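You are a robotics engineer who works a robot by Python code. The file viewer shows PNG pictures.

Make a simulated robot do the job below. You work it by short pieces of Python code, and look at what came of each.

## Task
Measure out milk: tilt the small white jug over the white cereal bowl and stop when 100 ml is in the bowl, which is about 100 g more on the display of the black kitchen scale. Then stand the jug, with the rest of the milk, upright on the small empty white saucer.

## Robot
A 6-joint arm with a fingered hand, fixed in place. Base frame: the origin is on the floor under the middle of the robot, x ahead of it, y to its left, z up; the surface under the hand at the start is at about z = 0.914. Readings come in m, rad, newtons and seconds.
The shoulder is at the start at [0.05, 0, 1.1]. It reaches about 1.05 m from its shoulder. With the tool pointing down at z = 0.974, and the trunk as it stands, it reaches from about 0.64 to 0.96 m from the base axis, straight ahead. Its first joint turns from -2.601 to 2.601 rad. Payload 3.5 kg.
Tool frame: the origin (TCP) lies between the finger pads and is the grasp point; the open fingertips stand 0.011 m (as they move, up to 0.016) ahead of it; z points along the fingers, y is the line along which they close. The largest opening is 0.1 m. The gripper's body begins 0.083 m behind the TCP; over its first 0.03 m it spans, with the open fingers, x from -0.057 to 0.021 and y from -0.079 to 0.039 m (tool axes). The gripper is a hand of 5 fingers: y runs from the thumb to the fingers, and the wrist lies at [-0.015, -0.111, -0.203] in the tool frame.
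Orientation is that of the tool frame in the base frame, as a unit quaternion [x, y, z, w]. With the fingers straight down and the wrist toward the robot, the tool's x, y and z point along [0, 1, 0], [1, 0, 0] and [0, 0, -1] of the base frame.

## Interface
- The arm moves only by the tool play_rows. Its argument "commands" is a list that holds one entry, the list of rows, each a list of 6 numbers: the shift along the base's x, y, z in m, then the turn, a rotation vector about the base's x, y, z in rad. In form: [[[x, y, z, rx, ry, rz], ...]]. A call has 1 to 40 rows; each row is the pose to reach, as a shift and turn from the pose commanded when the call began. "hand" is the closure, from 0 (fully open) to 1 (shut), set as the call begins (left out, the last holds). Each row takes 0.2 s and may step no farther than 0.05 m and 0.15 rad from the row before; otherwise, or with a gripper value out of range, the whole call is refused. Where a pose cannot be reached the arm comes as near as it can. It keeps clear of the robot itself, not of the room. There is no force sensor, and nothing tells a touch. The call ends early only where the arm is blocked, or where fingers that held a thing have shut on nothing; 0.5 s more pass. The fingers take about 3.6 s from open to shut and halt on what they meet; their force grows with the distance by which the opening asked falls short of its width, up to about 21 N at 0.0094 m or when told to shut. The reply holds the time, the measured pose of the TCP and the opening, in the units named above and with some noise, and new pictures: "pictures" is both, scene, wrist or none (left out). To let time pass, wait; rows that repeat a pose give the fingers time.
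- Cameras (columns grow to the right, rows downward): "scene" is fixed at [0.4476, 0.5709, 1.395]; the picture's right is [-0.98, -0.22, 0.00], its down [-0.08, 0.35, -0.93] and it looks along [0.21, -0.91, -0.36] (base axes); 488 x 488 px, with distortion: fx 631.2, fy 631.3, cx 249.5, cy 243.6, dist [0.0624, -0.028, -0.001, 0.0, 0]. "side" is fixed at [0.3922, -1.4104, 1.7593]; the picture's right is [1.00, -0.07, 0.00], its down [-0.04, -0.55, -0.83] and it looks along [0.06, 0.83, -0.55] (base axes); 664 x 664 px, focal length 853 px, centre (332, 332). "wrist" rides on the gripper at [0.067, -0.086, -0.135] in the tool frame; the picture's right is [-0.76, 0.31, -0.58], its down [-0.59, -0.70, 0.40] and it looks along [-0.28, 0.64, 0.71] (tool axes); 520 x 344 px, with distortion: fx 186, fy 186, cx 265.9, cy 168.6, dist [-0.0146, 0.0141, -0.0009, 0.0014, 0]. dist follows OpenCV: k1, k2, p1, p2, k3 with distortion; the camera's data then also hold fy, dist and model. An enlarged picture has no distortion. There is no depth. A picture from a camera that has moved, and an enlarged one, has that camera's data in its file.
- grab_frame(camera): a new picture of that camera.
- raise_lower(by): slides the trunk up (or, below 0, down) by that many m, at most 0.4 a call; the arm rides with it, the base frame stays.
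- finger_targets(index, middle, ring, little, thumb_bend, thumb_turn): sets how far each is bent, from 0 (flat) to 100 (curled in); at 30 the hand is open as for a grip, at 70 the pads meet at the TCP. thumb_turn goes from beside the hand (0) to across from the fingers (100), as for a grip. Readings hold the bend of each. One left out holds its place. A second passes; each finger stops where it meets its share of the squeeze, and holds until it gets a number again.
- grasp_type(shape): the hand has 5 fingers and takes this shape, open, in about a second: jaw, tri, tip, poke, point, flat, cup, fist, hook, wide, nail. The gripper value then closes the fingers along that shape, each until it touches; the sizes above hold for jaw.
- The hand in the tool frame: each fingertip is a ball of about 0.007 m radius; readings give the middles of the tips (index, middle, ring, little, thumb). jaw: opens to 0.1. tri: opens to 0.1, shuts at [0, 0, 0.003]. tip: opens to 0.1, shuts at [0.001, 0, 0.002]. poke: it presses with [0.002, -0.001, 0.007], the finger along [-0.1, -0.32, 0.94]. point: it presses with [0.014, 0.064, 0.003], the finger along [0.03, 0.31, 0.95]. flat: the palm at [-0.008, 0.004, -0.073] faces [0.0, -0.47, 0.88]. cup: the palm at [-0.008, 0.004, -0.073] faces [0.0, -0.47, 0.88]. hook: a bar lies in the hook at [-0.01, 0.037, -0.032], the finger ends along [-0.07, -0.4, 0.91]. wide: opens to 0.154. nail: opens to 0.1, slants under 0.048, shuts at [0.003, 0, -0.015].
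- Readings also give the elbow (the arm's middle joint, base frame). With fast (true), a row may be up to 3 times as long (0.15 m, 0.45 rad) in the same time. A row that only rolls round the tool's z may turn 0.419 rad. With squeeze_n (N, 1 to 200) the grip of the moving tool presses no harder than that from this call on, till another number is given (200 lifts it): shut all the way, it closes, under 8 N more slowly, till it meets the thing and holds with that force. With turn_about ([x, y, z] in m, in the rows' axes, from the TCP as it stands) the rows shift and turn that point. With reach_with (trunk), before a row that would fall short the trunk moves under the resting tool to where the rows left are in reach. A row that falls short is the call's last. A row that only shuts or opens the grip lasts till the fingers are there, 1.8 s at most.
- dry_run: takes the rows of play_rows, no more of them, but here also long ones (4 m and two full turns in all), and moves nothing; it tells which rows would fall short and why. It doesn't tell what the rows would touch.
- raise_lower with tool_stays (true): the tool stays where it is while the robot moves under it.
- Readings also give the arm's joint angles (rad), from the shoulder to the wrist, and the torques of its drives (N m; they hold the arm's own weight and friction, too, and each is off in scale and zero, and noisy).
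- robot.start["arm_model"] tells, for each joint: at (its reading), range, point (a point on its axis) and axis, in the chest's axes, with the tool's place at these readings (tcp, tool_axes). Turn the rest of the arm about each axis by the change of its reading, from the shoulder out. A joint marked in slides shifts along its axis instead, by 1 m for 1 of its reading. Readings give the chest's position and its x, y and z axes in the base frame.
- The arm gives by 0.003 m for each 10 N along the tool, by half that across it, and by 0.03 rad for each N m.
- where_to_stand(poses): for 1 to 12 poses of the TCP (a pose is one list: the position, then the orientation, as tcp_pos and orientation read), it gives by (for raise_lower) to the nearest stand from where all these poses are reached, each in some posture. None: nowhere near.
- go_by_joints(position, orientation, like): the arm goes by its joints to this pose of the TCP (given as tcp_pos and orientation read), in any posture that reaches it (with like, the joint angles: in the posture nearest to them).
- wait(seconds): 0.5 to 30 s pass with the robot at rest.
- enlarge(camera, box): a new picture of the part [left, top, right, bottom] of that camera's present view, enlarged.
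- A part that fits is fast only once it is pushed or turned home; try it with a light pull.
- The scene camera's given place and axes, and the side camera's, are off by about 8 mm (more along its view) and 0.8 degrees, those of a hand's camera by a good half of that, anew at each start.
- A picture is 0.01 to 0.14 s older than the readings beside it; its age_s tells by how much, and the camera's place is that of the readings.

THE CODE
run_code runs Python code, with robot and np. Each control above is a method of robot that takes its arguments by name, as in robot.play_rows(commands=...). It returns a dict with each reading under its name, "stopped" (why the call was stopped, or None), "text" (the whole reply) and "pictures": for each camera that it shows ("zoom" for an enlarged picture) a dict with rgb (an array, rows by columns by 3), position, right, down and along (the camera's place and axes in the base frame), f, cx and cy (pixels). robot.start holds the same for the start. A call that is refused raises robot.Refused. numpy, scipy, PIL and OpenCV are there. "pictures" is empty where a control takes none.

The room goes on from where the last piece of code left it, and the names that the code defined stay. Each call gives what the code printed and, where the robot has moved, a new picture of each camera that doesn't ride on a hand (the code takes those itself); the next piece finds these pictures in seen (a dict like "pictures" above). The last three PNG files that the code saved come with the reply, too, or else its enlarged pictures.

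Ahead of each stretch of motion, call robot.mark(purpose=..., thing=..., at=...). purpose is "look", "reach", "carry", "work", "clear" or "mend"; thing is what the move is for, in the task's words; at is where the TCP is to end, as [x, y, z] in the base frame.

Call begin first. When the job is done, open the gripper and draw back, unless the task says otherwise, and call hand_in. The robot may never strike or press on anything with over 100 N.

Request:
begin()

```text
The code runs in /workdir/runs/start0.
t: 0.0
tcp_pos: [0.6584, -0.3468, 1.2411]
orientation: [0.707, 0.707, 0.001, 0.0]
opening: 0.1
shape: jaw
bend: [30.0, 30.0, 30.0, 30.0, 30.0, 98.0]
fingertips: [[0.0057, 0.0551, -0.0003], [-0.0112, 0.0569, 0.0035], [-0.0279, 0.057, -0.0001], [-0.0432, 0.054, -0.0205], [-0.0002, -0.0577, 0.0028]]
joint angles: [0.627, 2.079, 0.0, 0.225, 0.361, -1.532, -0.539]
joint torques: [-1.98, 14.42, 0.16, 20.1, 0.28, 0.43, 0.08]
elbow: [0.4749, -0.3112, 1.393]
trunk travel left (down, up): [-0.595, 0.115]
chest position: [-0.0002, 0.0002, 1.1005]
chest axes: [[1.0, 0.0, 0.0007], [0.0, 1.0, 0.0001], [-0.0007, -0.0001, 1.0]]
at 0 s; pictures: scene, side
```

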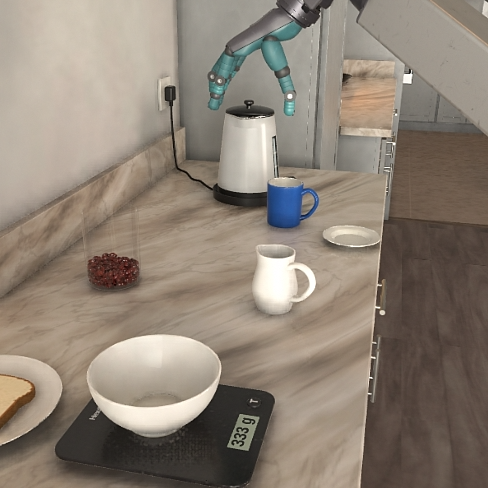

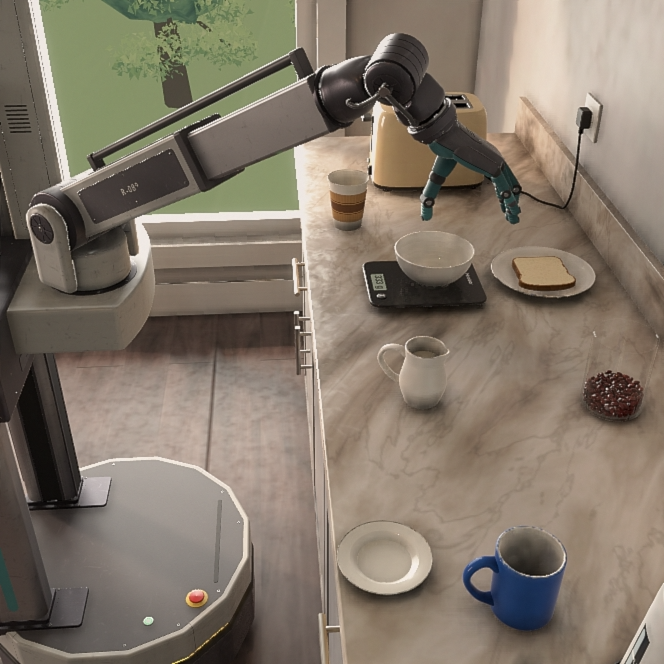

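```python
import json
s=robot.start
for k,v in s.items():
    if k!='pictures': print(k, v)
for c,p in s['pictures'].items():
    print(c,{k:v for k,v in p.items() if k!='rgb'})
from PIL import Image
z1=robot.enlarge(camera='scene',box=[235,228,335,328])
z2=robot.enlarge(camera='side',box=[360,315,470,425])
z3=robot.grab_frame(camera='wrist')
for n,z in (('z1',z1),('z2',z2),('z3',z3)):
    for c,p in z['pictures'].items():
        print(c,p['rgb'].shape,{k:v for k,v in p.items() if k!='rgb'})
        Image.fromarray(p['rgb']).save(n+'.png')
```

```text
stopped None
text t: 0.0
tcp_pos: [0.6584, -0.3468, 1.2411]
orientation: [0.707, 0.707, 0.001, 0.0]
opening: 0.1
shape: jaw
bend: [30.0, 30.0, 30.0, 30.0, 30.0, 98.0]
fingertips: [[0.0057, 0.0551, -0.0003], [-0.0112, 0.0569, 0.0035], [-0.0279, 0.057, -0.0001], [-0.0432, 0.054, -0.0205], [-0.0002, -0.0577, 0.0028]]
joint angles: [0.627, 2.079, 0.0, 0.225, 0.361, -1.532, -0.539]
joint torques: [-1.98, 14.42, 0.16, 20.1, 0.28, 0.43, 0.08]
elbow: [0.4749, -0.3112, 1.393]
trunk travel left (down, up): [-0.595, 0.115]
chest position: [-0.0002, 0.0002, 1.1005]
chest axes: [[1.0, 0.0, 0.0007], [0.0, 1.0, 0.0001], [-0.0007, -0.0001, 1.0]]
t 0.0
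tcp_pos [0.6584, -0.3468, 1.2411]
orientation [0.707, 0.707, 0.001, 0.0]
opening 0.1
shape jaw
bend [30.0, 30.0, 30.0, 30.0, 30.0, 98.0]
fingertips [[0.0057, 0.0551, -0.0003], [-0.0112, 0.0569, 0.0035], [-0.0279, 0.057, -0.0001], [-0.0432, 0.054, -0.0205], [-0.0002, -0.0577, 0.0028]]
joint angles [0.627, 2.079, 0.0, 0.225, 0.361, -1.532, -0.539]
joint torques [-1.98, 14.42, 0.16, 20.1, 0.28, 0.43, 0.08]
elbow [0.4749, -0.3112, 1.393]
trunk travel left (down, up) [-0.595, 0.115]
chest position [-0.0002, 0.0002, 1.1005]
chest axes [[1.0, 0.0, 0.0007], [0.0, 1.0, 0.0001], [-0.0007, -0.0001, 1.0]]
arm_model {'at': [0.62745, 2.07834, 0.0, 0.22462, 0.36128, -1.5331, -0.53913], 'range': [[-2.56563, 2.56563], [0.66323, 2.40855], [0.0, 0.0], [0.0, 0.33161], [-2.86234, 2.86234], [-2.00713, 2.00713], [-3.00197, 3.00197]], 'point': [[0.0507, 0.0001, -0.1297], [0.0508, 0.0002, 0.0003], [0.3056, -0.1845, 0.1751], [0.4788, -0.31, 0.2938], [0.4788, -0.31, 0.2938], [0.5496, -0.3613, 0.3424], [0.5887, -0.3614, 0.2905]], 'axis': [[-0.0007, -0.0001, -1.0], [-0.5871, -0.8095, 0.0005], [0.0, 0.0, 0.0], [0.7079, -0.513, 0.4855], [0.7079, -0.513, 0.4855], [-0.4103, -0.8582, -0.3085], [0.6013, -0.0002, -0.799]], 'slides': [False, False, False, True, False, False, False], 'tcp': [0.6607, -0.3464, 0.1394], 'tool_axes': [[0.0001, 1.0, -0.0002], [1.0, -0.0001, -0.0007], [-0.0007, -0.0002, -1.0]]}
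scene {'position': array([0.4476, 0.5709, 1.395 ]), 'right': array([-0.9753, -0.2211,  0.    ]), 'down': array([-0.0799,  0.3524, -0.9324]), 'along': array([ 0.2061, -0.9093, -0.3614]), 'f': 631.2, 'cx': 249.5, 'cy': 243.6, 'fy': 631.3, 'dist': array([ 0.0624, -0.028 , -0.001 ,  0.    ,  0.    ]), 'model': 'radial', 'age_s': 0.083}
wrist {'position': array([ 0.5741, -0.2808,  1.374 ]), 'right': array([ 0.3077, -0.7566,  0.577 ]), 'down': array([-0.702 , -0.5898, -0.399 ]), 'along': array([ 0.6422, -0.2823, -0.7126]), 'f': 186.0, 'cx': 265.9, 'cy': 168.6, 'fy': 186.0, 'dist': array([-0.0146,  0.0141, -0.0009,  0.0014,  0.    ]), 'model': 'radial', 'age_s': 0.023}
side {'position': array([ 0.3922, -1.4104,  1.7593]), 'right': array([ 0.9973, -0.074 ,  0.    ]), 'down': array([-0.0407, -0.5487, -0.835 ]), 'along': array([ 0.0618,  0.8327, -0.5502]), 'f': 853.2, 'cx': 332.0, 'cy': 332.0, 'age_s': 0.1}
zoom (488, 488, 3) {'position': array([0.4476, 0.5709, 1.395 ]), 'right': array([-0.9753, -0.2211,  0.    ]), 'down': array([-0.0799,  0.3524, -0.9324]), 'along': array([ 0.2061, -0.9093, -0.3614]), 'f': 3083.7, 'cx': 70.9, 'cy': 76.0, 'age_s': 0.083}
zoom (664, 664, 3) {'position': array([ 0.3922, -1.4104,  1.7593]), 'right': array([ 0.9973, -0.074 ,  0.    ]), 'down': array([-0.0407, -0.5487, -0.835 ]), 'along': array([ 0.0618,  0.8327, -0.5502]), 'f': 5150.4, 'cx': -169.0, 'cy': 102.6, 'age_s': 0.1}
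wrist (344, 520, 3) {'position': array([ 0.5741, -0.2808,  1.374 ]), 'right': array([ 0.3077, -0.7566,  0.577 ]), 'down': array([-0.702 , -0.5898, -0.399 ]), 'along': array([ 0.6422, -0.2823, -0.7126]), 'f': 186.0, 'cx': 265.9, 'cy': 168.6, 'fy': 186.0, 'dist': array([-0.0146,  0.0141, -0.0009,  0.0014,  0.    ]), 'model': 'radial', 'age_s': 0.023}
at 0 s; pictures: z1.png, z2.png, z3.png
```

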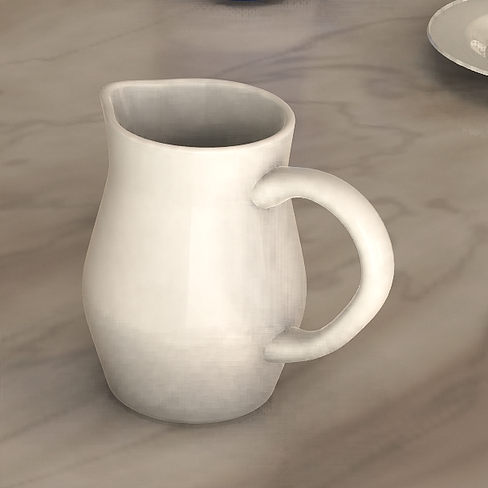

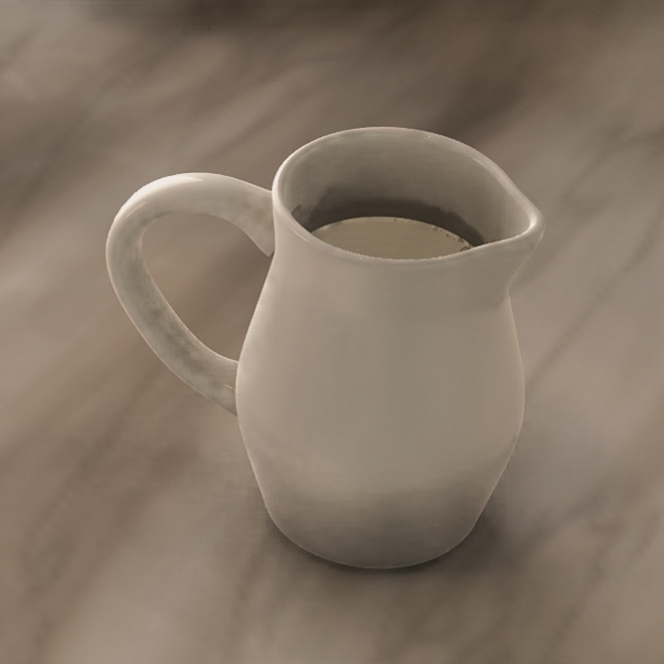

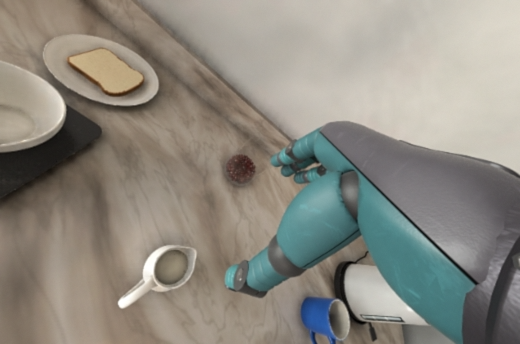

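```python
Z={}
Z['jug_scene']=z1['pictures']['zoom'];Z['jug_side']=z2['pictures']['zoom']
def zoom(name,cam,box,save=True):
    p=robot.enlarge(camera=cam,box=box)['pictures']['zoom']
    Z[name]=p
    if save: Image.fromarray(p['rgb']).save(name+'.png')
    return p
p=zoom('jug_wrist','wrist',[100,230,220,320]);print(p['rgb'].shape,{k:v for k,v in p.items() if k!='rgb'})
zoom('bowl_scene','scene',[45,255,278,488])
zoom('bowl_side','side',[355,195,495,335])
```

```text
(347, 520, 3) {'position': array([ 0.5741, -0.2808,  1.374 ]), 'right': array([ 0.3077, -0.7566,  0.577 ]), 'down': array([-0.702 , -0.5898, -0.399 ]), 'along': array([ 0.6422, -0.2823, -0.7126]), 'f': 711.1, 'cx': 667.1, 'cy': -235.8, 'age_s': 0.023}
at 0 s; pictures: jug_wrist.png, bowl_scene.png, bowl_side.png
```

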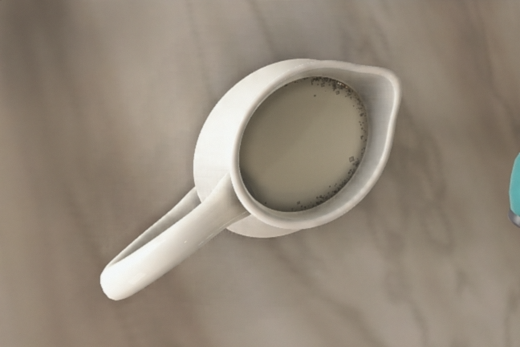

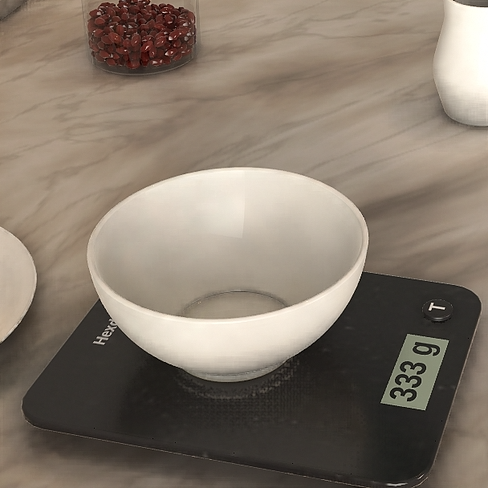

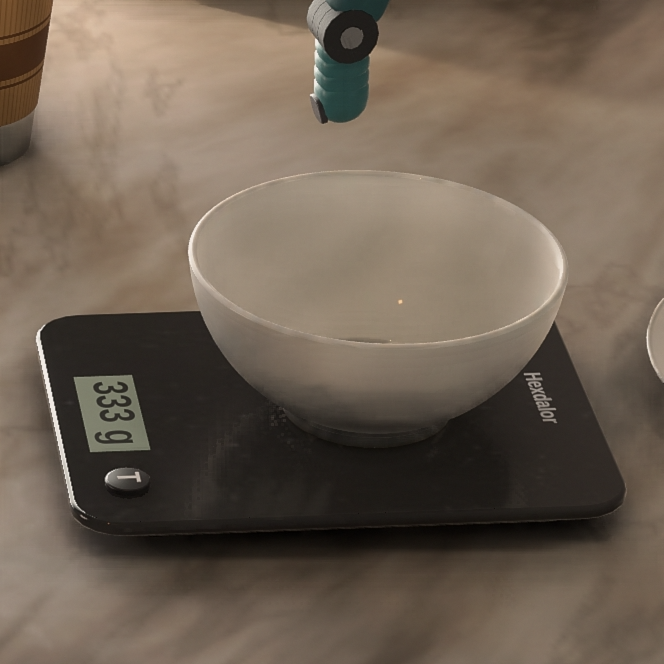

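```python
zoom('sau_scene','scene',[305,190,395,280])
zoom('sau_side','side',[325,495,445,615])
zoom('hand_side','side',[400,100,540,240])
import cv2
from scipy.spatial.transform import Rotation as Rot
from scipy.optimize import least_squares
def ray(p,u,v):
    if 'dist' in p:
        K=np.array([[p['f'],0,p['cx']],[0,p.get('fy',p['f']),p['cy']],[0,0,1]])
        x,y=cv2.undistortPoints(np.array([[[u,v]]],float),K,np.array(p['dist']))[0,0]
    else:
        x=(u-p['cx'])/p['f'];y=(v-p['cy'])/p['f']
    d=np.array(p['right'])*x+np.array(p['down'])*y+np.array(p['along'])
    return np.array(p['position']),d/np.linalg.norm(d)
def onz(p,u,v,z):
    o,d=ray(p,u,v);return o+d*(z-o[2])/d[2]
def tri(*rs):
    A=np.zeros((3,3));b=np.zeros(3)
    for o,d in rs:
        M=np.eye(3)-np.outer(d,d);A+=M;b+=M@o
    x=np.linalg.solve(A,b)
    return x,[round(float(np.linalg.norm(np.cross(x-o,d))),4) for o,d in rs]
def proj(p,X):
    X=np.atleast_2d(X)-np.array(p['position'])
    c=np.stack([X@np.array(p['right']),X@np.array(p['down']),X@np.array(p['along'])],1)
    if 'dist' in p:
        K=np.array([[p['f'],0,p['cx']],[0,p.get('fy',p['f']),p['cy']],[0,0,1]])
        return cv2.projectPoints(c,np.zeros(3),np.zeros(3),K,np.array(p['dist']))[0][:,0]
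    return np.stack([p['cx']+p['f']*c[:,0]/c[:,2],p['cy']+p['f']*c[:,1]/c[:,2]],1)
np.set_printoptions(precision=4,suppress=True,linewidth=160)
print('spout',tri(ray(Z['jug_scene'],103,88),ray(Z['jug_side'],542,219),ray(Z['jug_wrist'],396,73)))
print('spout2',tri(ray(Z['jug_scene'],103,88),ray(Z['jug_side'],542,219)))
print('T',tri(ray(Z['bowl_scene'],437,308),ray(Z['bowl_side'],128,478)))
print('bowl rim c',tri(ray(Z['bowl_scene'],228,243),ray(Z['bowl_side'],378,257)))
print('disp corners',tri(ray(Z['bowl_scene'],407,334),ray(Z['bowl_side'],149,451)),tri(ray(Z['bowl_scene'],425,410),ray(Z['bowl_side'],75,377)))
```

```text
spout (array([ 0.6472, -0.3607,  1.0214]), [0.0006, 0.0023, 0.0029])
spout2 (array([ 0.6487, -0.3609,  1.0217]), [0.0009, 0.0009])
T (array([ 0.5853, -0.0577,  0.9415]), [0.0006, 0.0006])
bowl rim c (array([ 0.6889, -0.0025,  1.0054]), [0.0017, 0.0017])
disp corners (array([ 0.597 , -0.0334,  0.9391]), [0.0004, 0.0004]) (array([0.5735, 0.0271, 0.9395]), [0.0011, 0.0011])
at 0 s; pictures: sau_scene.png, sau_side.png, hand_side.png
```

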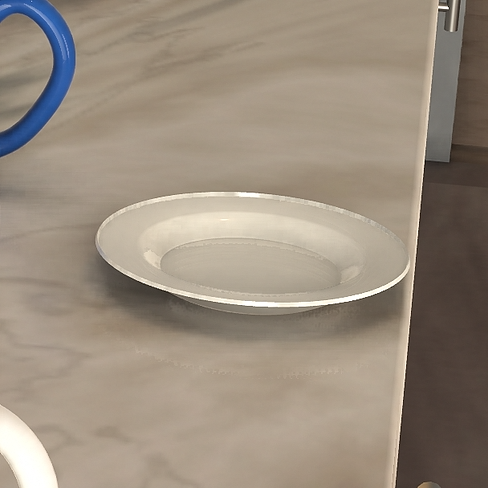

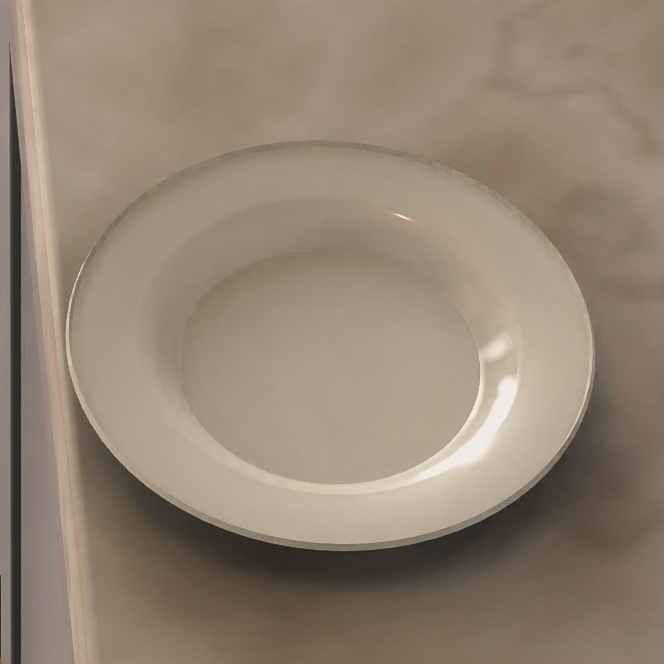

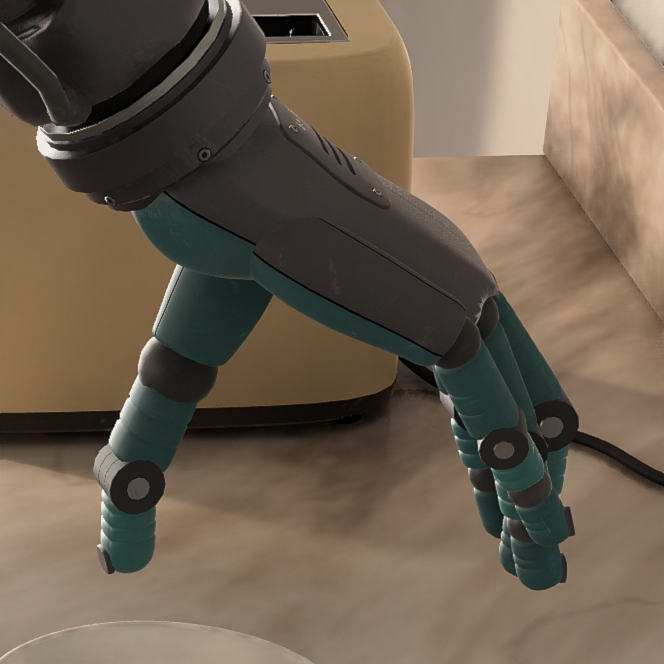

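```python
from PIL import ImageDraw
zoom('hand_scene','scene',[195,0,325,130],save=False)
def pose(r): return np.array(r['tcp_pos']),Rot.from_quat(r['orientation'])
P,R=pose(s)
tips=P+R.apply(s['fingertips'])
print(tips)
def draw(p,pts,name,r=2,scale=1,lines=()):
    im=Image.fromarray(p['rgb']).resize((p['rgb'].shape[1]*scale,p['rgb'].shape[0]*scale),Image.LANCZOS);d=ImageDraw.Draw(im)
    if len(pts):
        for u,v in proj(p,pts)*scale: d.ellipse([u-r,v-r,u+r,v+r],outline='red')
    for L in lines:
        d.line([tuple(x) for x in proj(p,L)*scale],fill='red')
    im.save(name+'.png')
draw(Z['hand_scene'],tips,'a',r=4,scale=2);draw(Z['hand_side'],tips,'b',r=4)
print(proj(Z['hand_scene'],tips),proj(Z['hand_side'],tips))
```

```text
[[ 0.7135 -0.3411  1.2415]
 [ 0.7153 -0.358   1.2377]
 [ 0.7154 -0.3747  1.2412]
 [ 0.7124 -0.39    1.2616]
 [ 0.6007 -0.347   1.2382]]
[[ 58.74   406.4881]
 [ 66.2528 409.2177]
 [ 77.05   393.822 ]
 [ 93.2581 338.2083]
 [342.6388 423.0522]] [[494.5502 533.3959]
 [513.1683 570.0806]
 [529.1431 584.2797]
 [540.4643 543.3647]
 [118.8583 564.6138]]
at 0 s; pictures: a.png, b.png
```

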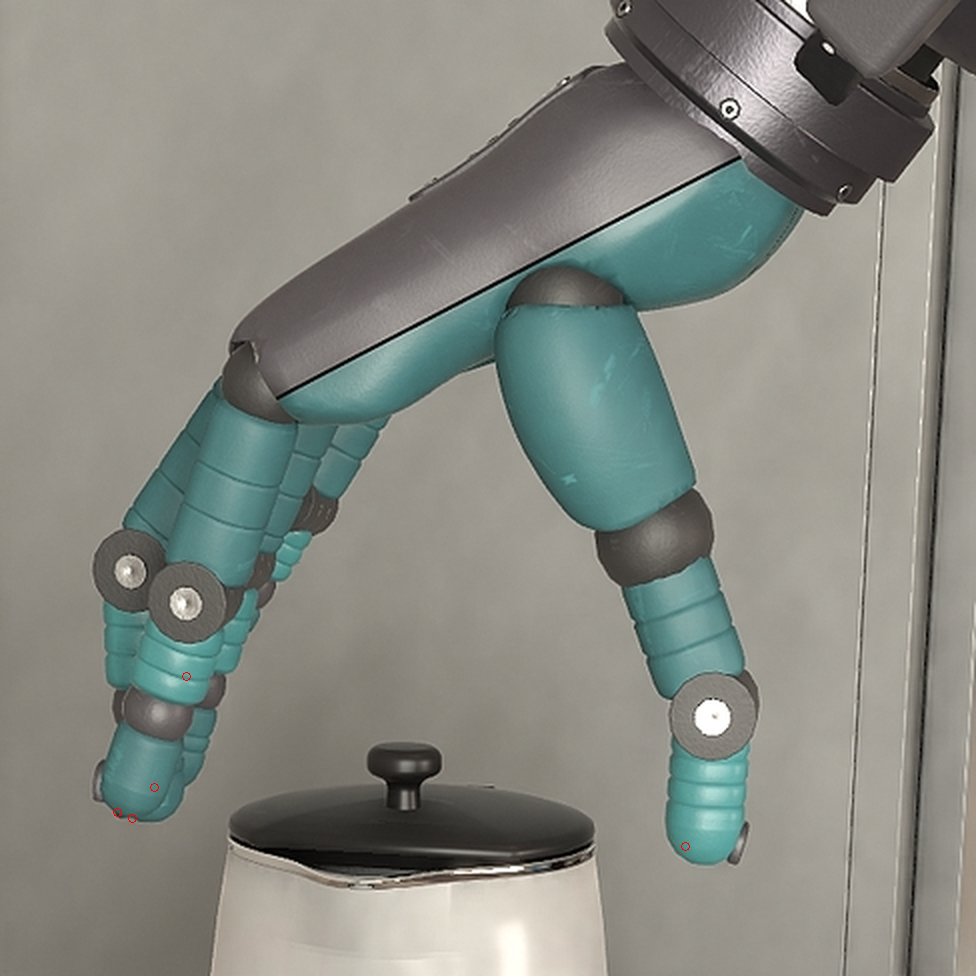

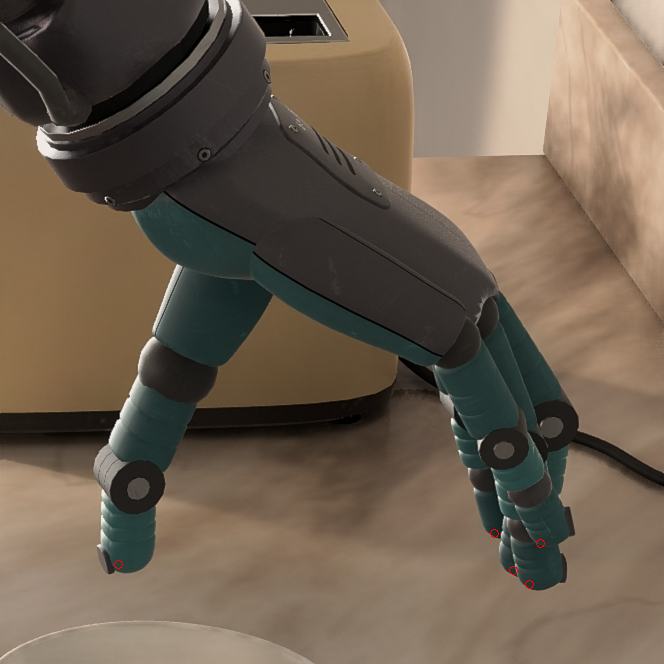

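```python
zoom('hand_wrist','wrist',[200,110,420,320],save=False)
draw(Z['hand_wrist'],tips,'a',r=4,scale=2)
draw(Z['jug_scene'],[],'b',scale=2)
draw(Z['jug_wrist'],[],'c',scale=2)
```

```text
at 0 s; pictures: a.png, b.png, c.png
```

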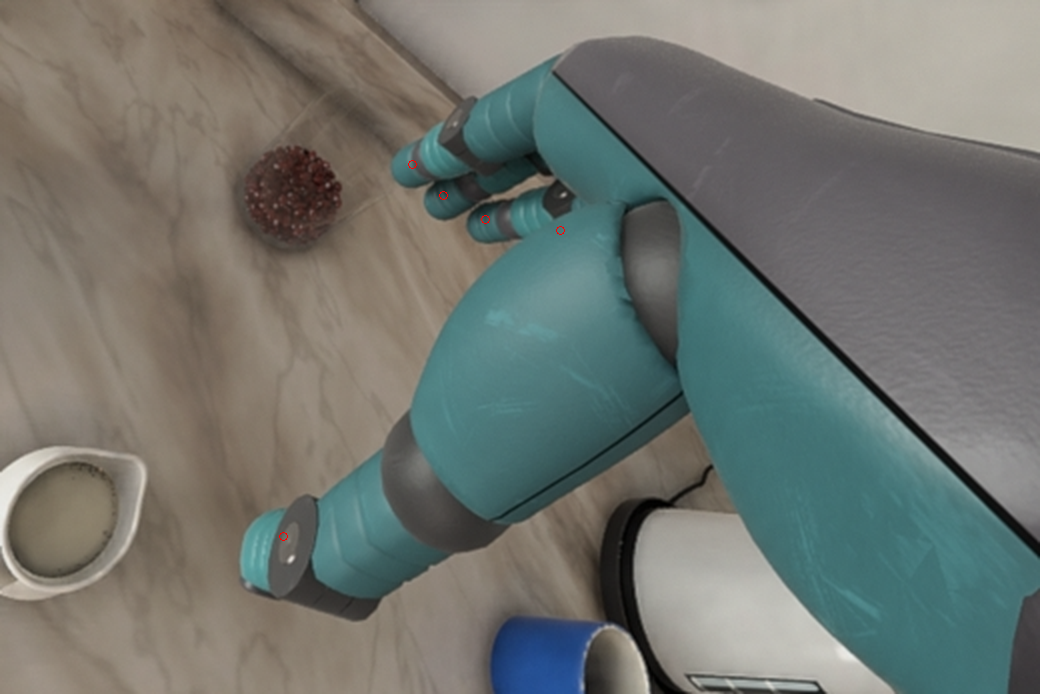

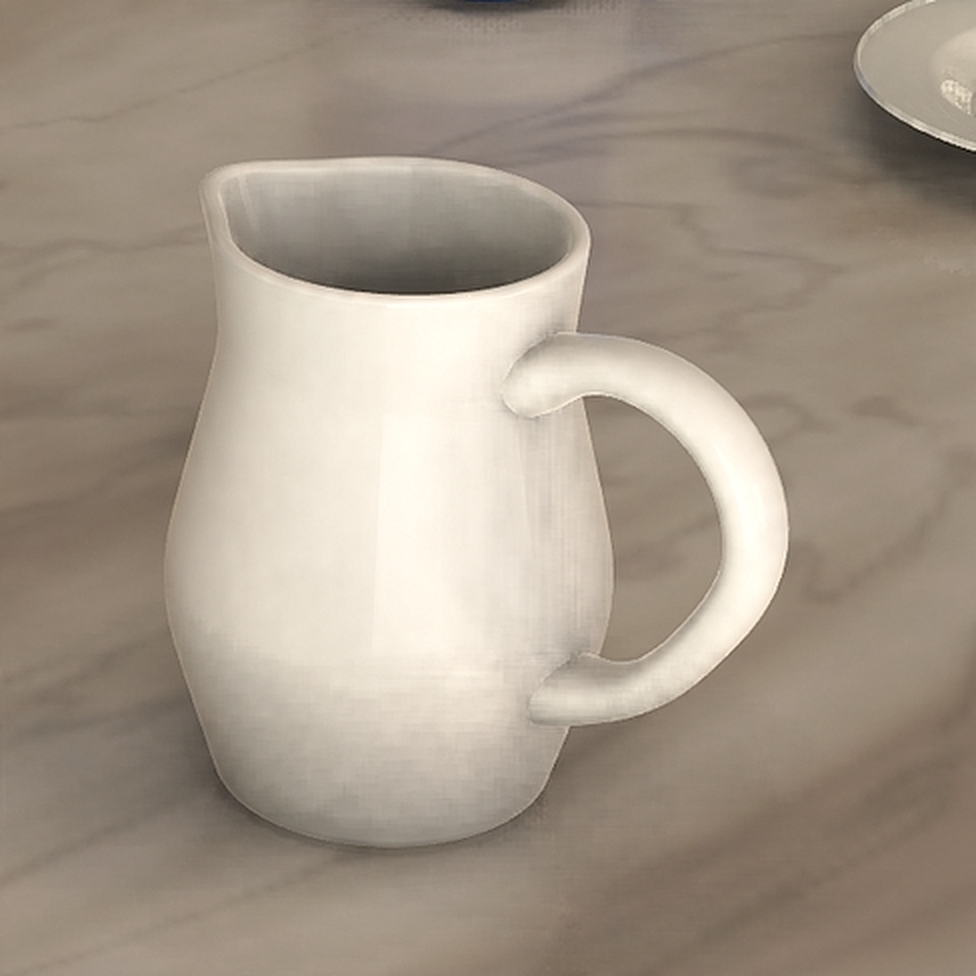

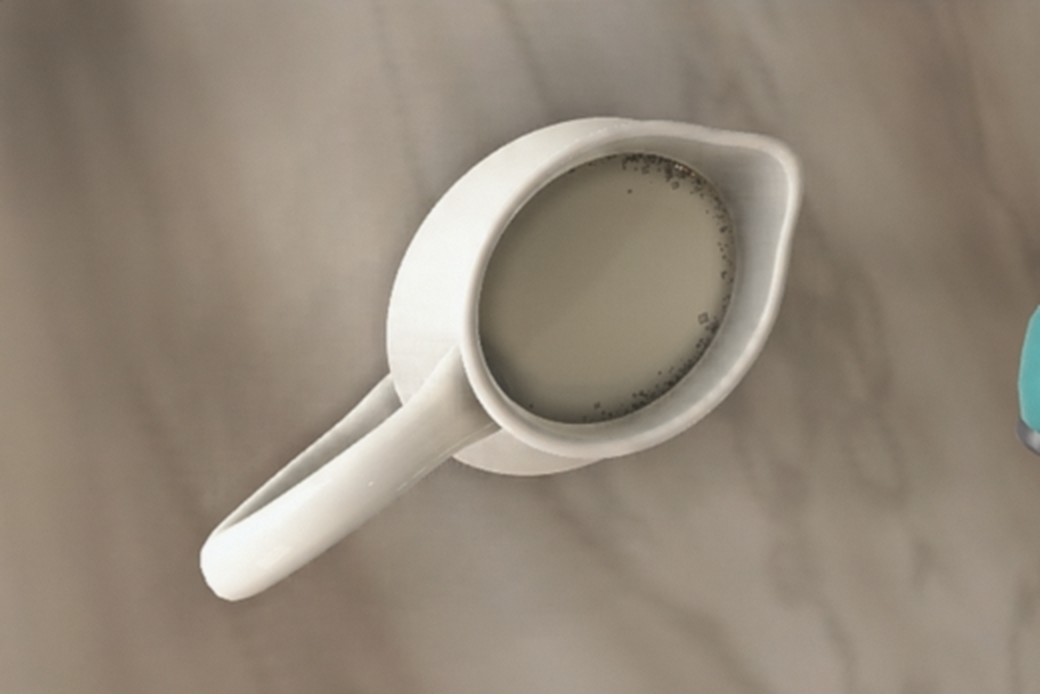

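```python
from scipy.interpolate import PchipInterpolator, CubicSpline
def corr(p,c):
    q=dict(p);Rc=Rot.from_rotvec(c[3:6])
    q['position']=np.array(p['position'])+c[:3]
    for k in('right','down','along'): q[k]=Rc.apply(p[k])
    return q
h2=lambda L:[(u/2,v/2) for u,v in L]
sil={'jug_scene':h2([(218,330),(208,390),(187,460),(170,530),(165,580),(172,640),(195,710),(215,770),(250,815),(320,841),(390,848),(470,835),(530,803),(550,770),(568,730),(606,635),(613,580),(607,515),(594,455),(583,405),(579,320),(586,275)]),
'jug_side':[(270,268),(255,310),(241,355),(237,420),(250,465),(266,508),(290,541),(330,561),(380,569),(430,561),(470,533),(490,500),(512,453),(525,400),(519,345),(510,300)],
'jug_wrist':h2([(600,117),(520,137),(450,188),(405,255),(387,330),(392,380),(480,468),(530,475),(580,467)])}
circ={'jug':{'jug_scene':h2([(400,157),(480,167),(540,185),(580,213),(591,240)]),'jug_side':[(272,190),(290,156),(330,134),(380,127),(430,133),(470,149)],'jug_wrist':h2([(461,330),(475,395),(520,440),(590,459),(660,443),(720,403),(480,250),(530,180)])},
'bowl':{'bowl_scene':[(87,255),(105,215),(160,181),(235,167),(300,175),(350,201),(369,238),(130,307),(220,324),(310,303)],'bowl_side':[(188,250),(215,207),(280,179),(360,170),(450,181),(530,215),(568,268),(250,322),(380,349),(500,333)]},
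'sau':{'sau_scene':[(96,240),(125,208),(180,194),(240,192),(320,203),(385,228),(409,260),(380,287),(320,302),(260,303),(180,292),(120,268)],'sau_side':[(67,330),(100,237),(190,165),(310,140),(440,165),(550,243),(595,350),(560,450),(470,517),(340,546),(200,512),(100,425)]},
'well':{'sau_side':[(180,360),(215,283),(320,248),(430,281),(481,375),(440,452),(340,484),(230,452)],'sau_scene':[(160,263),(200,241),(250,238),(310,251),(341,277)]}}
known=[('hand_scene',4,(352,416)),('hand_scene',0,(70,392.5)),('hand_side',4,(128,548)),('hand_side',2,(538,565)),('hand_side',3,(546,521)),('hand_side',0,(503,514)),('hand_wrist',0,(206.5,83.5)),('hand_wrist',1,(222.5,100)),('hand_wrist',2,(243,112))]
pts=[[('bowl_scene',(437,308)),('bowl_side',(128,478))],[('bowl_scene',(407,334)),('bowl_side',(149,451))],[('bowl_scene',(425,410)),('bowl_side',(75,377))],[('bowl_scene',(381,403)),('bowl_side',(133,375))],[('bowl_scene',(448,340)),('bowl_side',(90,452))]]
HS=np.array([0,.18,.36,.55,.72,.86,1.0]);ZT=0.914
def unpack(x):
    C={'scene':x[0:6],'side':x[6:12],'wrist':x[12:18]}
    return C,x[18:20],x[20],x[21:28],{'jug':[x[18],x[19],ZT+x[20],x[27]],'bowl':x[28:32],'sau':x[32:36],'well':[x[32],x[33],x[36],x[37]]}
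def res(x):
    C,c,H,rs,cs=unpack(x);r=[]
    Q={n:corr(p,C[n.split('_')[1]]) for n,p in Z.items()}
    for k,sg in(('scene',1),('side',1),('wrist',.5)):
        r+=list(C[k][:3]/(.006*sg))+list(C[k][3:]/(.009*sg))
    f=CubicSpline(HS*H,rs,bc_type='natural');hh=np.linspace(0,H,120);rr=f(hh)
    for n,L in sil.items():
        for u,v in L:
            o,d=ray(Q[n],u,v);X=o[:2]+np.outer((ZT+hh-o[2])/d[2],d[:2])
            r.append(np.min(np.linalg.norm(X-c,axis=1)-rr)/.0006)
    for k,D in circ.items():
        cx,cy,cz,cr=cs[k]
        for n,L in D.items():
            for u,v in L:
                X=onz(Q[n],u,v,cz);r.append((np.hypot(X[0]-cx,X[1]-cy)-cr)/.001)
    for n,i,uv in known:
        o,d=ray(Q[n],*uv);r+=list(np.cross(tips[i]-o,d)/.001)
    for L in pts:
        r+=[ (lambda a,b:np.dot(a[0]-b[0],np.cross(a[1],b[1]))/np.linalg.norm(np.cross(a[1],b[1])))(*[ray(Q[n],*uv) for n,uv in L])/.0007]
    return np.array(r)
x0=np.r_[np.zeros(18),.615,-.34,.10,[.027,.032,.036,.034,.03,.028,.03],.689,0,1.0,.075,.52,-.66,.93,.055,.918,.032]
sol=least_squares(res,x0,x_scale=.01,loss='soft_l1')
C,JC,JH,JR,CS=unpack(sol.x);print(C,JC,JH,JR,CS,np.sqrt(np.mean(sol.fun**2)),sep='\n')
print('sd',np.sqrt(np.diag(np.linalg.inv(sol.jac.T@sol.jac)))[18:])
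Q={n:corr(p,C[n.split('_')[1]]) for n,p in Z.items()}
sp=tri(ray(Q['jug_scene'],103,88),ray(Q['jug_side'],542,219),ray(Q['jug_wrist'],396,73));print('spout',sp,sp[0][:2]-JC,np.degrees(np.arctan2(*(sp[0][:2]-JC)[::-1])))
for z in(.97,.98,.99):
    X=onz(Q['jug_wrist'],105,293,z);print(X,np.linalg.norm(X[:2]-JC),np.degrees(np.arctan2(*(X[:2]-JC)[::-1])))
```

```text
{'scene': array([0.0039, 0.005 , 0.0075, 0.0076, 0.0215, 0.0021]), 'side': array([-0.0005, -0.0068,  0.0003, -0.0022,  0.0016,  0.0023]), 'wrist': array([ 0.0021,  0.0004, -0.001 , -0.0021,  0.0003,  0.0011])}
[ 0.6116 -0.3472]
0.10006575013563707
[0.0275 0.034  0.0377 0.0347 0.0307 0.0298 0.031 ]
{'jug': [np.float64(0.6115657897175808), np.float64(-0.34721067465158983), np.float64(1.0140657501356372), np.float64(0.031026122992518227)], 'bowl': array([ 0.6866, -0.0034,  0.9996,  0.0755]), 'sau': array([ 0.5104, -0.6799,  0.9285,  0.0599]), 'well': [np.float64(0.5104318402869479), np.float64(-0.6798700776099668), np.float64(0.9182570120886775), np.float64(0.03485888909885548)]}
0.48800326901575286
sd [0.0009 0.0012 0.0005 0.0005 0.0003 0.0002 0.0003 0.0003 0.0005 0.0004 0.0015 0.0017 0.0008 0.0003 0.0018 0.0019 0.0009 0.0003 0.001  0.0003]
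spout (array([ 0.6474, -0.3617,  1.0142]), [0.0005, 0.0005, 0.0005]) [ 0.0358 -0.0145] -21.98484235348994
[ 0.5423 -0.315   0.97  ] 0.07640336959857126 155.09297604245734
[ 0.5431 -0.3142  0.98  ] 0.07601059813701275 154.237967509277
[ 0.544  -0.3133  0.99  ] 0.07563492686572264 153.3742715265048
at 0 s; pictures: none, as the robot has not moved
```

```python
AZ=np.radians(-24.5);sd=np.array([np.cos(AZ),np.sin(AZ),0]);nn=np.array([-sd[1],sd[0],0]);J0=np.r_[JC,ZT]
def onplane(p,u,v):
    o,d=ray(p,u,v);X=o+d*((J0-o)@nn)/(d@nn);return np.array([(X-J0)@sd,X[2]-ZT])
print('side centre',[onplane(Q['jug_side'],*uv) for uv in[(265,218),(225,199),(185,193),(145,206),(124,245),(135,295),(165,345),(205,378),(235,387)]])
print('side outer',[onplane(Q['jug_side'],*uv) for uv in[(235,178),(190,173),(145,183),(116,213),(106,250),(117,300),(150,355),(195,393)]])
print('scene centre',[onplane(Q['jug_scene'],*uv) for uv in h2([(530,385),(600,364),(670,380),(725,430),(753,510),(745,585),(700,650),(640,688),(560,695)])])
print('scene outer',[onplane(Q['jug_scene'],*uv) for uv in h2([(600,333),(690,357),(755,418),(788,510),(775,600),(720,672),(640,717)])])
for z in(.98,.985,.99,.995):
    print(z,[round(np.linalg.norm(onz(Q['jug_side'],*uv,z)[:2]-JC),4) for uv in[(315,231),(345,219),(385,216),(430,224),(470,243)]],[round(np.linalg.norm(onz(Q['jug_wrist'],*uv,z)[:2]-JC),4) for uv in h2([(690,168),(725,205),(735,260),(715,335),(670,388)])])
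print('inner rim',[round(np.linalg.norm(onz(Q['jug_wrist'],*uv,1.012)[:2]-JC),4) for uv in h2([(479,325),(492,380),(530,414),(500,240)])])
def tool(X): return R.inv().apply(X-P)
for n,a,b,w in[('thumb mcp',(655,540),(178,368),(447,478)),('thumb ip',(716,712),(128,474),None),('thumb cmc',(567,312),None,(690,290)),('index mcp',(262,380),None,(560,100)),('index pip face',(186,603),None,(456,125)),('thumb ip face',(713,717),None,(291,543))]:
    rs=[ray(Q['hand_scene'],a[0]/2,a[1]/2)]
    if b: rs.append(ray(Q['hand_side'],*b))
    if w: rs.append(ray(Q['hand_wrist'],w[0]/2,w[1]/2))
    X,e=tri(*rs);print(n,tool(X),e)
def onx(p,u,v,x):
    o,d=ray(p,u,v);o=tool(o);d=R.inv().apply(d);return o+d*(x-o[0])/d[0]
print('palm scene',[onx(Q['hand_scene'],u,v,0.008) for u,v in h2([(300,420),(340,422),(390,414),(440,386),(490,365)])])
print('palm side',[onx(Q['hand_side'],u,v,-0.045) for u,v in [(430,365),(390,352),(340,333),(290,305),(255,279),(200,274),(160,252),(460,345),(503,448),(530,490)]])
print('thumb inner',[onx(Q['hand_scene'],u,v,0.003) for u,v in h2([(497,320),(497,380),(525,460),(570,515),(600,550),(625,610),(650,690),(668,780)])])
print('index inner',[onx(Q['hand_scene'],u,v,0.008) for u,v in h2([(295,430),(277,510),(250,585),(220,650),(192,715),(175,780)])])
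S={k:corr(s['pictures'][k],C[k]) for k in C}
print('mug',tri(ray(S['scene'],285.5,182),ray(S['side'],531,552)),'mug handle',tri(ray(S['scene'],318,201),ray(S['side'],464,577)))
print('edge',onz(S['side'],340,660,ZT),onz(S['side'],310,280,ZT),'glass',onz(S['side'],612,402,ZT),'plate',onz(S['side'],543,272,ZT+.015),'cup',onz(S['side'],347,224,ZT),'kettle',onz(S['scene'],247,197,ZT))
print('scale',[onz(Q['bowl_side'],u,v,.934) for u,v in[(35,318),(78,525),(632,512)]])
```

```text
side centre [array([-0.0334,  0.0848]), array([-0.0444,  0.0881]), array([-0.0552,  0.0874]), array([-0.0658,  0.0808]), array([-0.0711,  0.0671]), array([-0.0676,  0.0518]), array([-0.0588,  0.0377]), array([-0.0474,  0.0297]), array([-0.0391,  0.0289])]
side outer [array([-0.042 ,  0.0953]), array([-0.0541,  0.094 ]), array([-0.0661,  0.088 ]), array([-0.0736,  0.0767]), array([-0.076 ,  0.0643]), array([-0.0725,  0.0489]), array([-0.0628,  0.0333]), array([-0.05  ,  0.0241])]
scene centre [array([-0.0266,  0.0795]), array([-0.0398,  0.087 ]), array([-0.0532,  0.088 ]), array([-0.064 ,  0.0824]), array([-0.07  ,  0.0701]), array([-0.0694,  0.0566]), array([-0.0617,  0.0425]), array([-0.0508,  0.0321]), array([-0.0354,  0.0258])]
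scene outer [array([-0.0395,  0.0924]), array([-0.0567,  0.093 ]), array([-0.0694,  0.086 ]), array([-0.0765,  0.072 ]), array([-0.0751,  0.0557]), array([-0.0658,  0.0398]), array([-0.0511,  0.0269])]
0.98 [np.float64(0.0362), np.float64(0.0389), np.float64(0.0397), np.float64(0.0388), np.float64(0.0365)] [np.float64(0.0286), np.float64(0.0294), np.float64(0.0291), np.float64(0.0289), np.float64(0.0282)]
0.985 [np.float64(0.0304), np.float64(0.0321), np.float64(0.0324), np.float64(0.0318), np.float64(0.0308)] [np.float64(0.0277), np.float64(0.0282), np.float64(0.0277), np.float64(0.0277), np.float64(0.0272)]
0.99 [np.float64(0.0253), np.float64(0.0255), np.float64(0.0252), np.float64(0.025), np.float64(0.0258)] [np.float64(0.0268), np.float64(0.027), np.float64(0.0264), np.float64(0.0265), np.float64(0.0263)]
0.995 [np.float64(0.0214), np.float64(0.0194), np.float64(0.0179), np.float64(0.0185), np.float64(0.0221)] [np.float64(0.026), np.float64(0.0258), np.float64(0.0251), np.float64(0.0252), np.float64(0.0254)]
inner rim [np.float64(0.0278), np.float64(0.028), np.float64(0.027), np.float64(0.0278)]
thumb mcp [ 0.0031 -0.0467 -0.0512] [0.0003, 0.0009, 0.0012]
thumb ip [ 0.0009 -0.0591 -0.0196] [0.0003, 0.0003]
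thumb cmc [ 0.0057 -0.0279 -0.0932] [0.0009, 0.0009]
index mcp [ 0.0136  0.0264 -0.0751] [0.0041, 0.0041]
index pip face [ 0.0149  0.0424 -0.036 ] [0.0009, 0.0009]
thumb ip face [ 0.0096 -0.0603 -0.0198] [0.0002, 0.0002]
palm scene [array([ 0.008 ,  0.0224, -0.0711]), array([ 0.008 ,  0.0145, -0.071 ]), array([ 0.008 ,  0.0048, -0.0729]), array([ 0.008 , -0.0049, -0.0784]), array([ 0.008 , -0.0144, -0.0826])]
palm side [array([-0.045 ,  0.0146, -0.071 ]), array([-0.045 ,  0.003 , -0.0752]), array([-0.045 , -0.0114, -0.0813]), array([-0.045 , -0.026 , -0.0899]), array([-0.045 , -0.0363, -0.0977]), array([-0.045 , -0.0515, -0.0996]), array([-0.045 , -0.0628, -0.1063]), array([-0.045 ,  0.0224, -0.0766]), array([-0.045 ,  0.0379, -0.0454]), array([-0.045 ,  0.0471, -0.0322])]
thumb inner [array([ 0.003 , -0.0145, -0.0904]), array([ 0.003 , -0.0148, -0.0795]), array([ 0.003 , -0.0207, -0.0651]), array([ 0.003 , -0.0298, -0.0553]), array([ 0.003 , -0.0358, -0.0491]), array([ 0.003 , -0.0411, -0.0381]), array([ 0.003 , -0.0466, -0.0233]), array([ 0.003 , -0.0508, -0.0063])]
index inner [array([ 0.008 ,  0.0234, -0.0692]), array([ 0.008 ,  0.0268, -0.0542]), array([ 0.008 ,  0.032 , -0.0398]), array([ 0.008 ,  0.0379, -0.0271]), array([ 0.008 ,  0.0436, -0.0143]), array([ 0.008 ,  0.047 , -0.0015])]
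mug (array([ 0.6672, -0.7587,  1.0089]), [0.0005, 0.0005]) mug handle (array([ 0.5927, -0.758 ,  0.9719]), [0.0004, 0.0004])
edge [ 0.4428 -0.8171  0.914 ] [0.452  0.0455 0.914 ] glass [ 0.9133 -0.3782  0.914 ] plate [0.9107 0.0169 0.929 ] cup [0.5464 0.2871 0.914 ] kettle [ 0.791  -0.9198  0.914 ]
scale [array([0.5587, 0.0747, 0.934 ]), array([ 0.5585, -0.0915,  0.934 ]), array([ 0.7747, -0.0979,  0.934 ])]
at 0 s; pictures: none, as the robot has not moved
```

```python
prof=CubicSpline(HS*JH,JR,bc_type='natural')
# jug frame: x = spout, z up, origin at base centre
hc=np.array([[-.030,.083],[-.0444,.088],[-.055,.0876],[-.065,.0815],[-.071,.068],[-.0685,.053],[-.059,.038],[-.0474,.0297],[-.036,.027]])
tt=np.linspace(0,8,60);hcl=CubicSpline(np.arange(9),hc)(tt);HCL=np.c_[hcl[:,0],np.zeros(60),hcl[:,1]]
hh=np.linspace(0,JH,41);aa=np.linspace(-np.pi,np.pi,72,endpoint=False)
def spout(h,a): return 0.0078*np.clip((h-.078)/.022,0,1)**1.5*np.exp(-(a/.36)**2)
BODY=np.array([[(prof(h)+spout(h,a))*np.cos(a),(prof(h)+spout(h,a))*np.sin(a),h] for h in hh for a in aa])
def Rtool(az,phi):
    z=np.array([np.cos(az)*np.cos(phi),np.sin(az)*np.cos(phi),-np.sin(phi)]);y=np.array([np.sin(az),-np.cos(az),0])
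    return Rot.from_matrix(np.c_[np.cross(y,z),y,z])
def seg(X,a,b):
    a=np.array(a);b=np.array(b);t=np.clip((X-a)@(b-a)/((b-a)@(b-a)),0,1);return np.linalg.norm(X-a-np.outer(t,b-a),axis=1)
def clear(phi,psi,h,d):
    Rt=Rtool(np.radians(psi),np.radians(phi));Pt=np.array([d*np.cos(np.radians(psi)),d*np.sin(np.radians(psi)),h])
    Hh=Rt.inv().apply(HCL-Pt);B=Rt.inv().apply(BODY-Pt)
    pz=lambda y:np.interp(y,[-.036,-.026,-.0144,-.005,.005,.014,.03],[-.0977,-.09,-.0826,-.078,-.073,-.071,-.071])
    palm=min(((Hh[:,2]-pz(Hh[:,1]))*.88-.006).min(),((B[:,2]-pz(B[:,1]))*.88).min())
    a=(.005,-.029,-.082);b=(.004,-.034,-.066);m=(.003,-.041,-.049);ip=(.001,-.048,-.018)
    th=min((seg(Hh,a,b)-.0165-.006).min(),(seg(B,a,b)-.0165).min());th2=(seg(B,m,ip)-.01).min()
    ix=(seg(B,(.01,.028,-.077),(.008,.036,-.034))-.009).min();ix2=(seg(B,(.008,.036,-.034),(.007,.04,-.012))-.008).min()
    T=Pt+Rt.apply([[.006,.043,.002],[-.011,.044,.006],[-.028,.044,.002],[-.043,.043,-.017],[0,-.044,.004]])
    T=Rot.from_euler('z',-psi,degrees=True).apply(T)
    return np.array([palm,th,th2,ix,ix2])*1000,T[:,[0,2]]*1000
for phi in(20,30,40,50):
    for psi in(0,8,15):
        c,T=clear(phi,psi,.046,0.0);print(phi,psi,c.round(1),T.round(0).tolist())
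# volume
g=np.mgrid[-.04:.04:.001,-.04:.04:.001,.0045:.1:.001].reshape(3,-1).T+[.0005,.0005,0]
ins=np.hypot(g[:,0],g[:,1])<prof(g[:,2])-.0033+spout(g[:,2],np.arctan2(g[:,1],g[:,0]));G=g[ins]
V0=(G[:,2]<.075).sum()/1000;print('V0',V0,len(G)/1000)
for th in range(30,90,5):
    t=np.radians(th);up=np.array([-np.sin(t),0,np.cos(t)]);m=G@up<np.array([.036,0,.1])@up;print(th,round(V0-m.sum()/1000,1),G[m].mean(0))
```

```text
20 0 [-5.4  7.4  5.2  4.9 -1.3] [[4.0, 51.0], [2.0, 34.0], [-8.0, 19.0], [-31.0, 11.0], [4.0, 45.0]]
20 8 [-0.6 -1.6  5.2  4.9 -1.5] [[4.0, 51.0], [2.0, 34.0], [-8.0, 19.0], [-31.0, 11.0], [4.0, 45.0]]
20 15 [ 4.8 -9.   5.2  4.9 -1.3] [[4.0, 51.0], [2.0, 34.0], [-8.0, 19.0], [-31.0, 11.0], [4.0, 45.0]]
30 0 [-5.1  8.   5.4  3.7 -1.4] [[5.0, 50.0], [-0.0, 33.0], [-12.0, 21.0], [-36.0, 17.0], [3.0, 44.0]]
30 8 [-0.5 -0.2  5.3  3.8 -1.3] [[5.0, 50.0], [-0.0, 33.0], [-12.0, 21.0], [-36.0, 17.0], [3.0, 44.0]]
30 15 [ 4.5 -7.1  5.4  3.7 -1.4] [[5.0, 50.0], [-0.0, 33.0], [-12.0, 21.0], [-36.0, 17.0], [3.0, 44.0]]
40 0 [-3.5 10.1  5.4  2.1 -1.5] [[5.0, 49.0], [-2.0, 34.0], [-16.0, 23.0], [-41.0, 24.0], [3.0, 43.0]]
40 8 [ 0.9  3.1  5.5  2.1 -1.5] [[5.0, 49.0], [-2.0, 34.0], [-16.0, 23.0], [-41.0, 24.0], [3.0, 43.0]]
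40 15 [ 5.5 -2.9  5.4  2.1 -1.5] [[5.0, 49.0], [-2.0, 34.0], [-16.0, 23.0], [-41.0, 24.0], [3.0, 43.0]]
50 0 [-0.5  4.5  5.5  0.3 -1.5] [[6.0, 48.0], [-5.0, 34.0], [-20.0, 26.0], [-44.0, 31.0], [3.0, 43.0]]
50 8 [ 3.7  4.6  5.4  0.2 -1.6] [[6.0, 48.0], [-5.0, 34.0], [-20.0, 26.0], [-44.0, 31.0], [3.0, 43.0]]
50 15 [ 7.9  2.5  5.5  0.3 -1.5] [[6.0, 48.0], [-5.0, 34.0], [-20.0, 26.0], [-44.0, 31.0], [3.0, 43.0]]
V0 216.336 274.314
30 -9.6 [0.0012 0.     0.0413]
35 1.9 [0.0016 0.     0.0396]
40 16.5 [0.0024 0.     0.0377]
45 34.0 [0.0036 0.     0.0358]
50 57.2 [0.0055 0.     0.0337]
55 83.1 [0.008  0.     0.0318]
60 111.8 [0.0114 0.     0.0305]
65 139.9 [ 0.0152 -0.      0.0296]
70 165.1 [0.0191 0.     0.029 ]
75 186.5 [ 0.023  -0.      0.0285]
80 203.6 [ 0.027  -0.      0.0287]
85 214.3 [ 0.0314 -0.      0.0327]
at 0 s; pictures: none, as the robot has not moved
```

```python
from scipy.spatial.transform import Slerp
AM=s['arm_model'];q0=np.array(AM['at']);rng=np.array(AM['range']);idx=[0,1,3,4,5,6]
def fk(q):
    p=np.array(AM['tcp']);Rr=Rot.from_matrix(np.array(AM['tool_axes']).T)
    for i in idx[::-1]:
        a=np.array(AM['axis'][i]);dq=q[i]-q0[i]
        if AM['slides'][i]: p=p+a*dq
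        else:
            r=Rot.from_rotvec(a*dq);c=np.array(AM['point'][i]);p=c+r.apply(p-c);Rr=r*Rr
    return p,Rr
def ik(Pt,Rt,cz,qs):
    def f(x):
        q=q0.copy();q[idx]=x;p,r=fk(q);return np.r_[p+[0,0,cz]-Pt,.3*(r*Rt.inv()).as_rotvec()]
    o=least_squares(f,qs[idx]);q=q0.copy();q[idx]=o.x;return q
PHI,PSI,GH,GD=48,11,.045,-.001
print(clear(PHI,PSI,GH,GD))
gaz=AZ+np.radians(PSI);RG=Rtool(gaz,np.radians(PHI));gd=np.array([np.cos(gaz),np.sin(gaz),0])
PG=J0+GD*gd+[0,0,GH];PPRE=PG-0.04*gd+[0,0,.07]
Rz=lambda a:Rot.from_rotvec([0,0,a]);Ry=lambda a:Rot.from_rotvec([0,a,0])
RJT=Rz(AZ).inv()*RG;PJT=Rz(AZ).inv().apply(PG-J0)   # tool in the jug frame
LIP=np.array([.038,0,.1])
def tool_from_jug(pj,rj): return pj+rj.apply(PJT),rj*RJT
def jug_from_lip(lip,az,th):
    rj=Rz(az)*Ry(th);return lip-rj.apply(LIP),rj
BC=np.array(CS['bowl'][:3]);SC=np.array(CS['well'][:3])
paz=np.radians(65);pd=np.array([np.cos(paz),np.sin(paz),0])
keys=[('pre',PPRE,RG),('grasp',PG,RG),('lift',PG+[0,0,.05],RG),('mid',*tool_from_jug(np.array([.625,-.26,.99]),Rz(np.radians(15)))),('near',*tool_from_jug(np.array([.64,-.14,1.0]),Rz(np.radians(55))*Ry(.15)))]
for th in(30,45,60): keys.append((th,*tool_from_jug(*jug_from_lip(BC-.03*pd+[0,0,.07],paz,np.radians(th)))))
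keys.append(('sau',*tool_from_jug(SC,Rz(np.radians(10)))))
for cz in(.95,):
    q=q0.copy()
    for n,p_,r_ in keys:
        q=ik(p_,r_,cz,q);print(n,p_,q)
print(robot.where_to_stand(poses=[list(p_)+list(r_.as_quat()) for n,p_,r_ in keys])['text'])
```

```text
(array([ 4.6438,  3.7314,  5.3807,  0.8584, -1.7689]), array([[  4.7971,  47.5285],
       [ -5.1598,  33.1807],
       [-20.4698,  24.7781],
       [-44.3304,  28.8608],
       [  1.6765,  42.0274]]))
pre [ 0.5717 -0.3376  1.029 ] [ 0.4507  2.0263  0.      0.0194 -0.5244 -1.2414  1.5752]
grasp [ 0.6106 -0.347   0.959 ] [ 0.4332  1.8687  0.      0.0302 -0.5708 -1.1153  1.679 ]
lift [ 0.6106 -0.347   1.009 ] [ 0.4332  1.9595  0.      0.047  -0.5493 -1.1922  1.6262]
mid [ 0.6241 -0.2604  1.035 ] [ 0.5209  2.0337  0.      0.0254  0.1172 -1.1045  0.8517]
near [ 0.6435 -0.1354  1.0446] [ 0.4339  2.0567  0.      0.0736  0.4755 -1.3776  0.2707]
30 [ 0.6482 -0.0862  1.0414] [ 0.2354  2.0996  0.      0.1069  0.1552 -1.5329  0.1558]
45 [ 0.646  -0.0909  1.0582] [ 0.1404  2.13    0.      0.1323 -0.1117 -1.6283  0.1075]
60 [ 0.6457 -0.0915  1.0758] [ 0.0408  2.1338  0.      0.1563 -0.38   -1.7064  0.0392]
sau [ 0.5095 -0.6802  0.9633] [ 1.1501  1.7905  0.      0.2262  0.6108 -1.0637  0.2134]
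by: -0.2
at 0 s; pictures: scene, side
```

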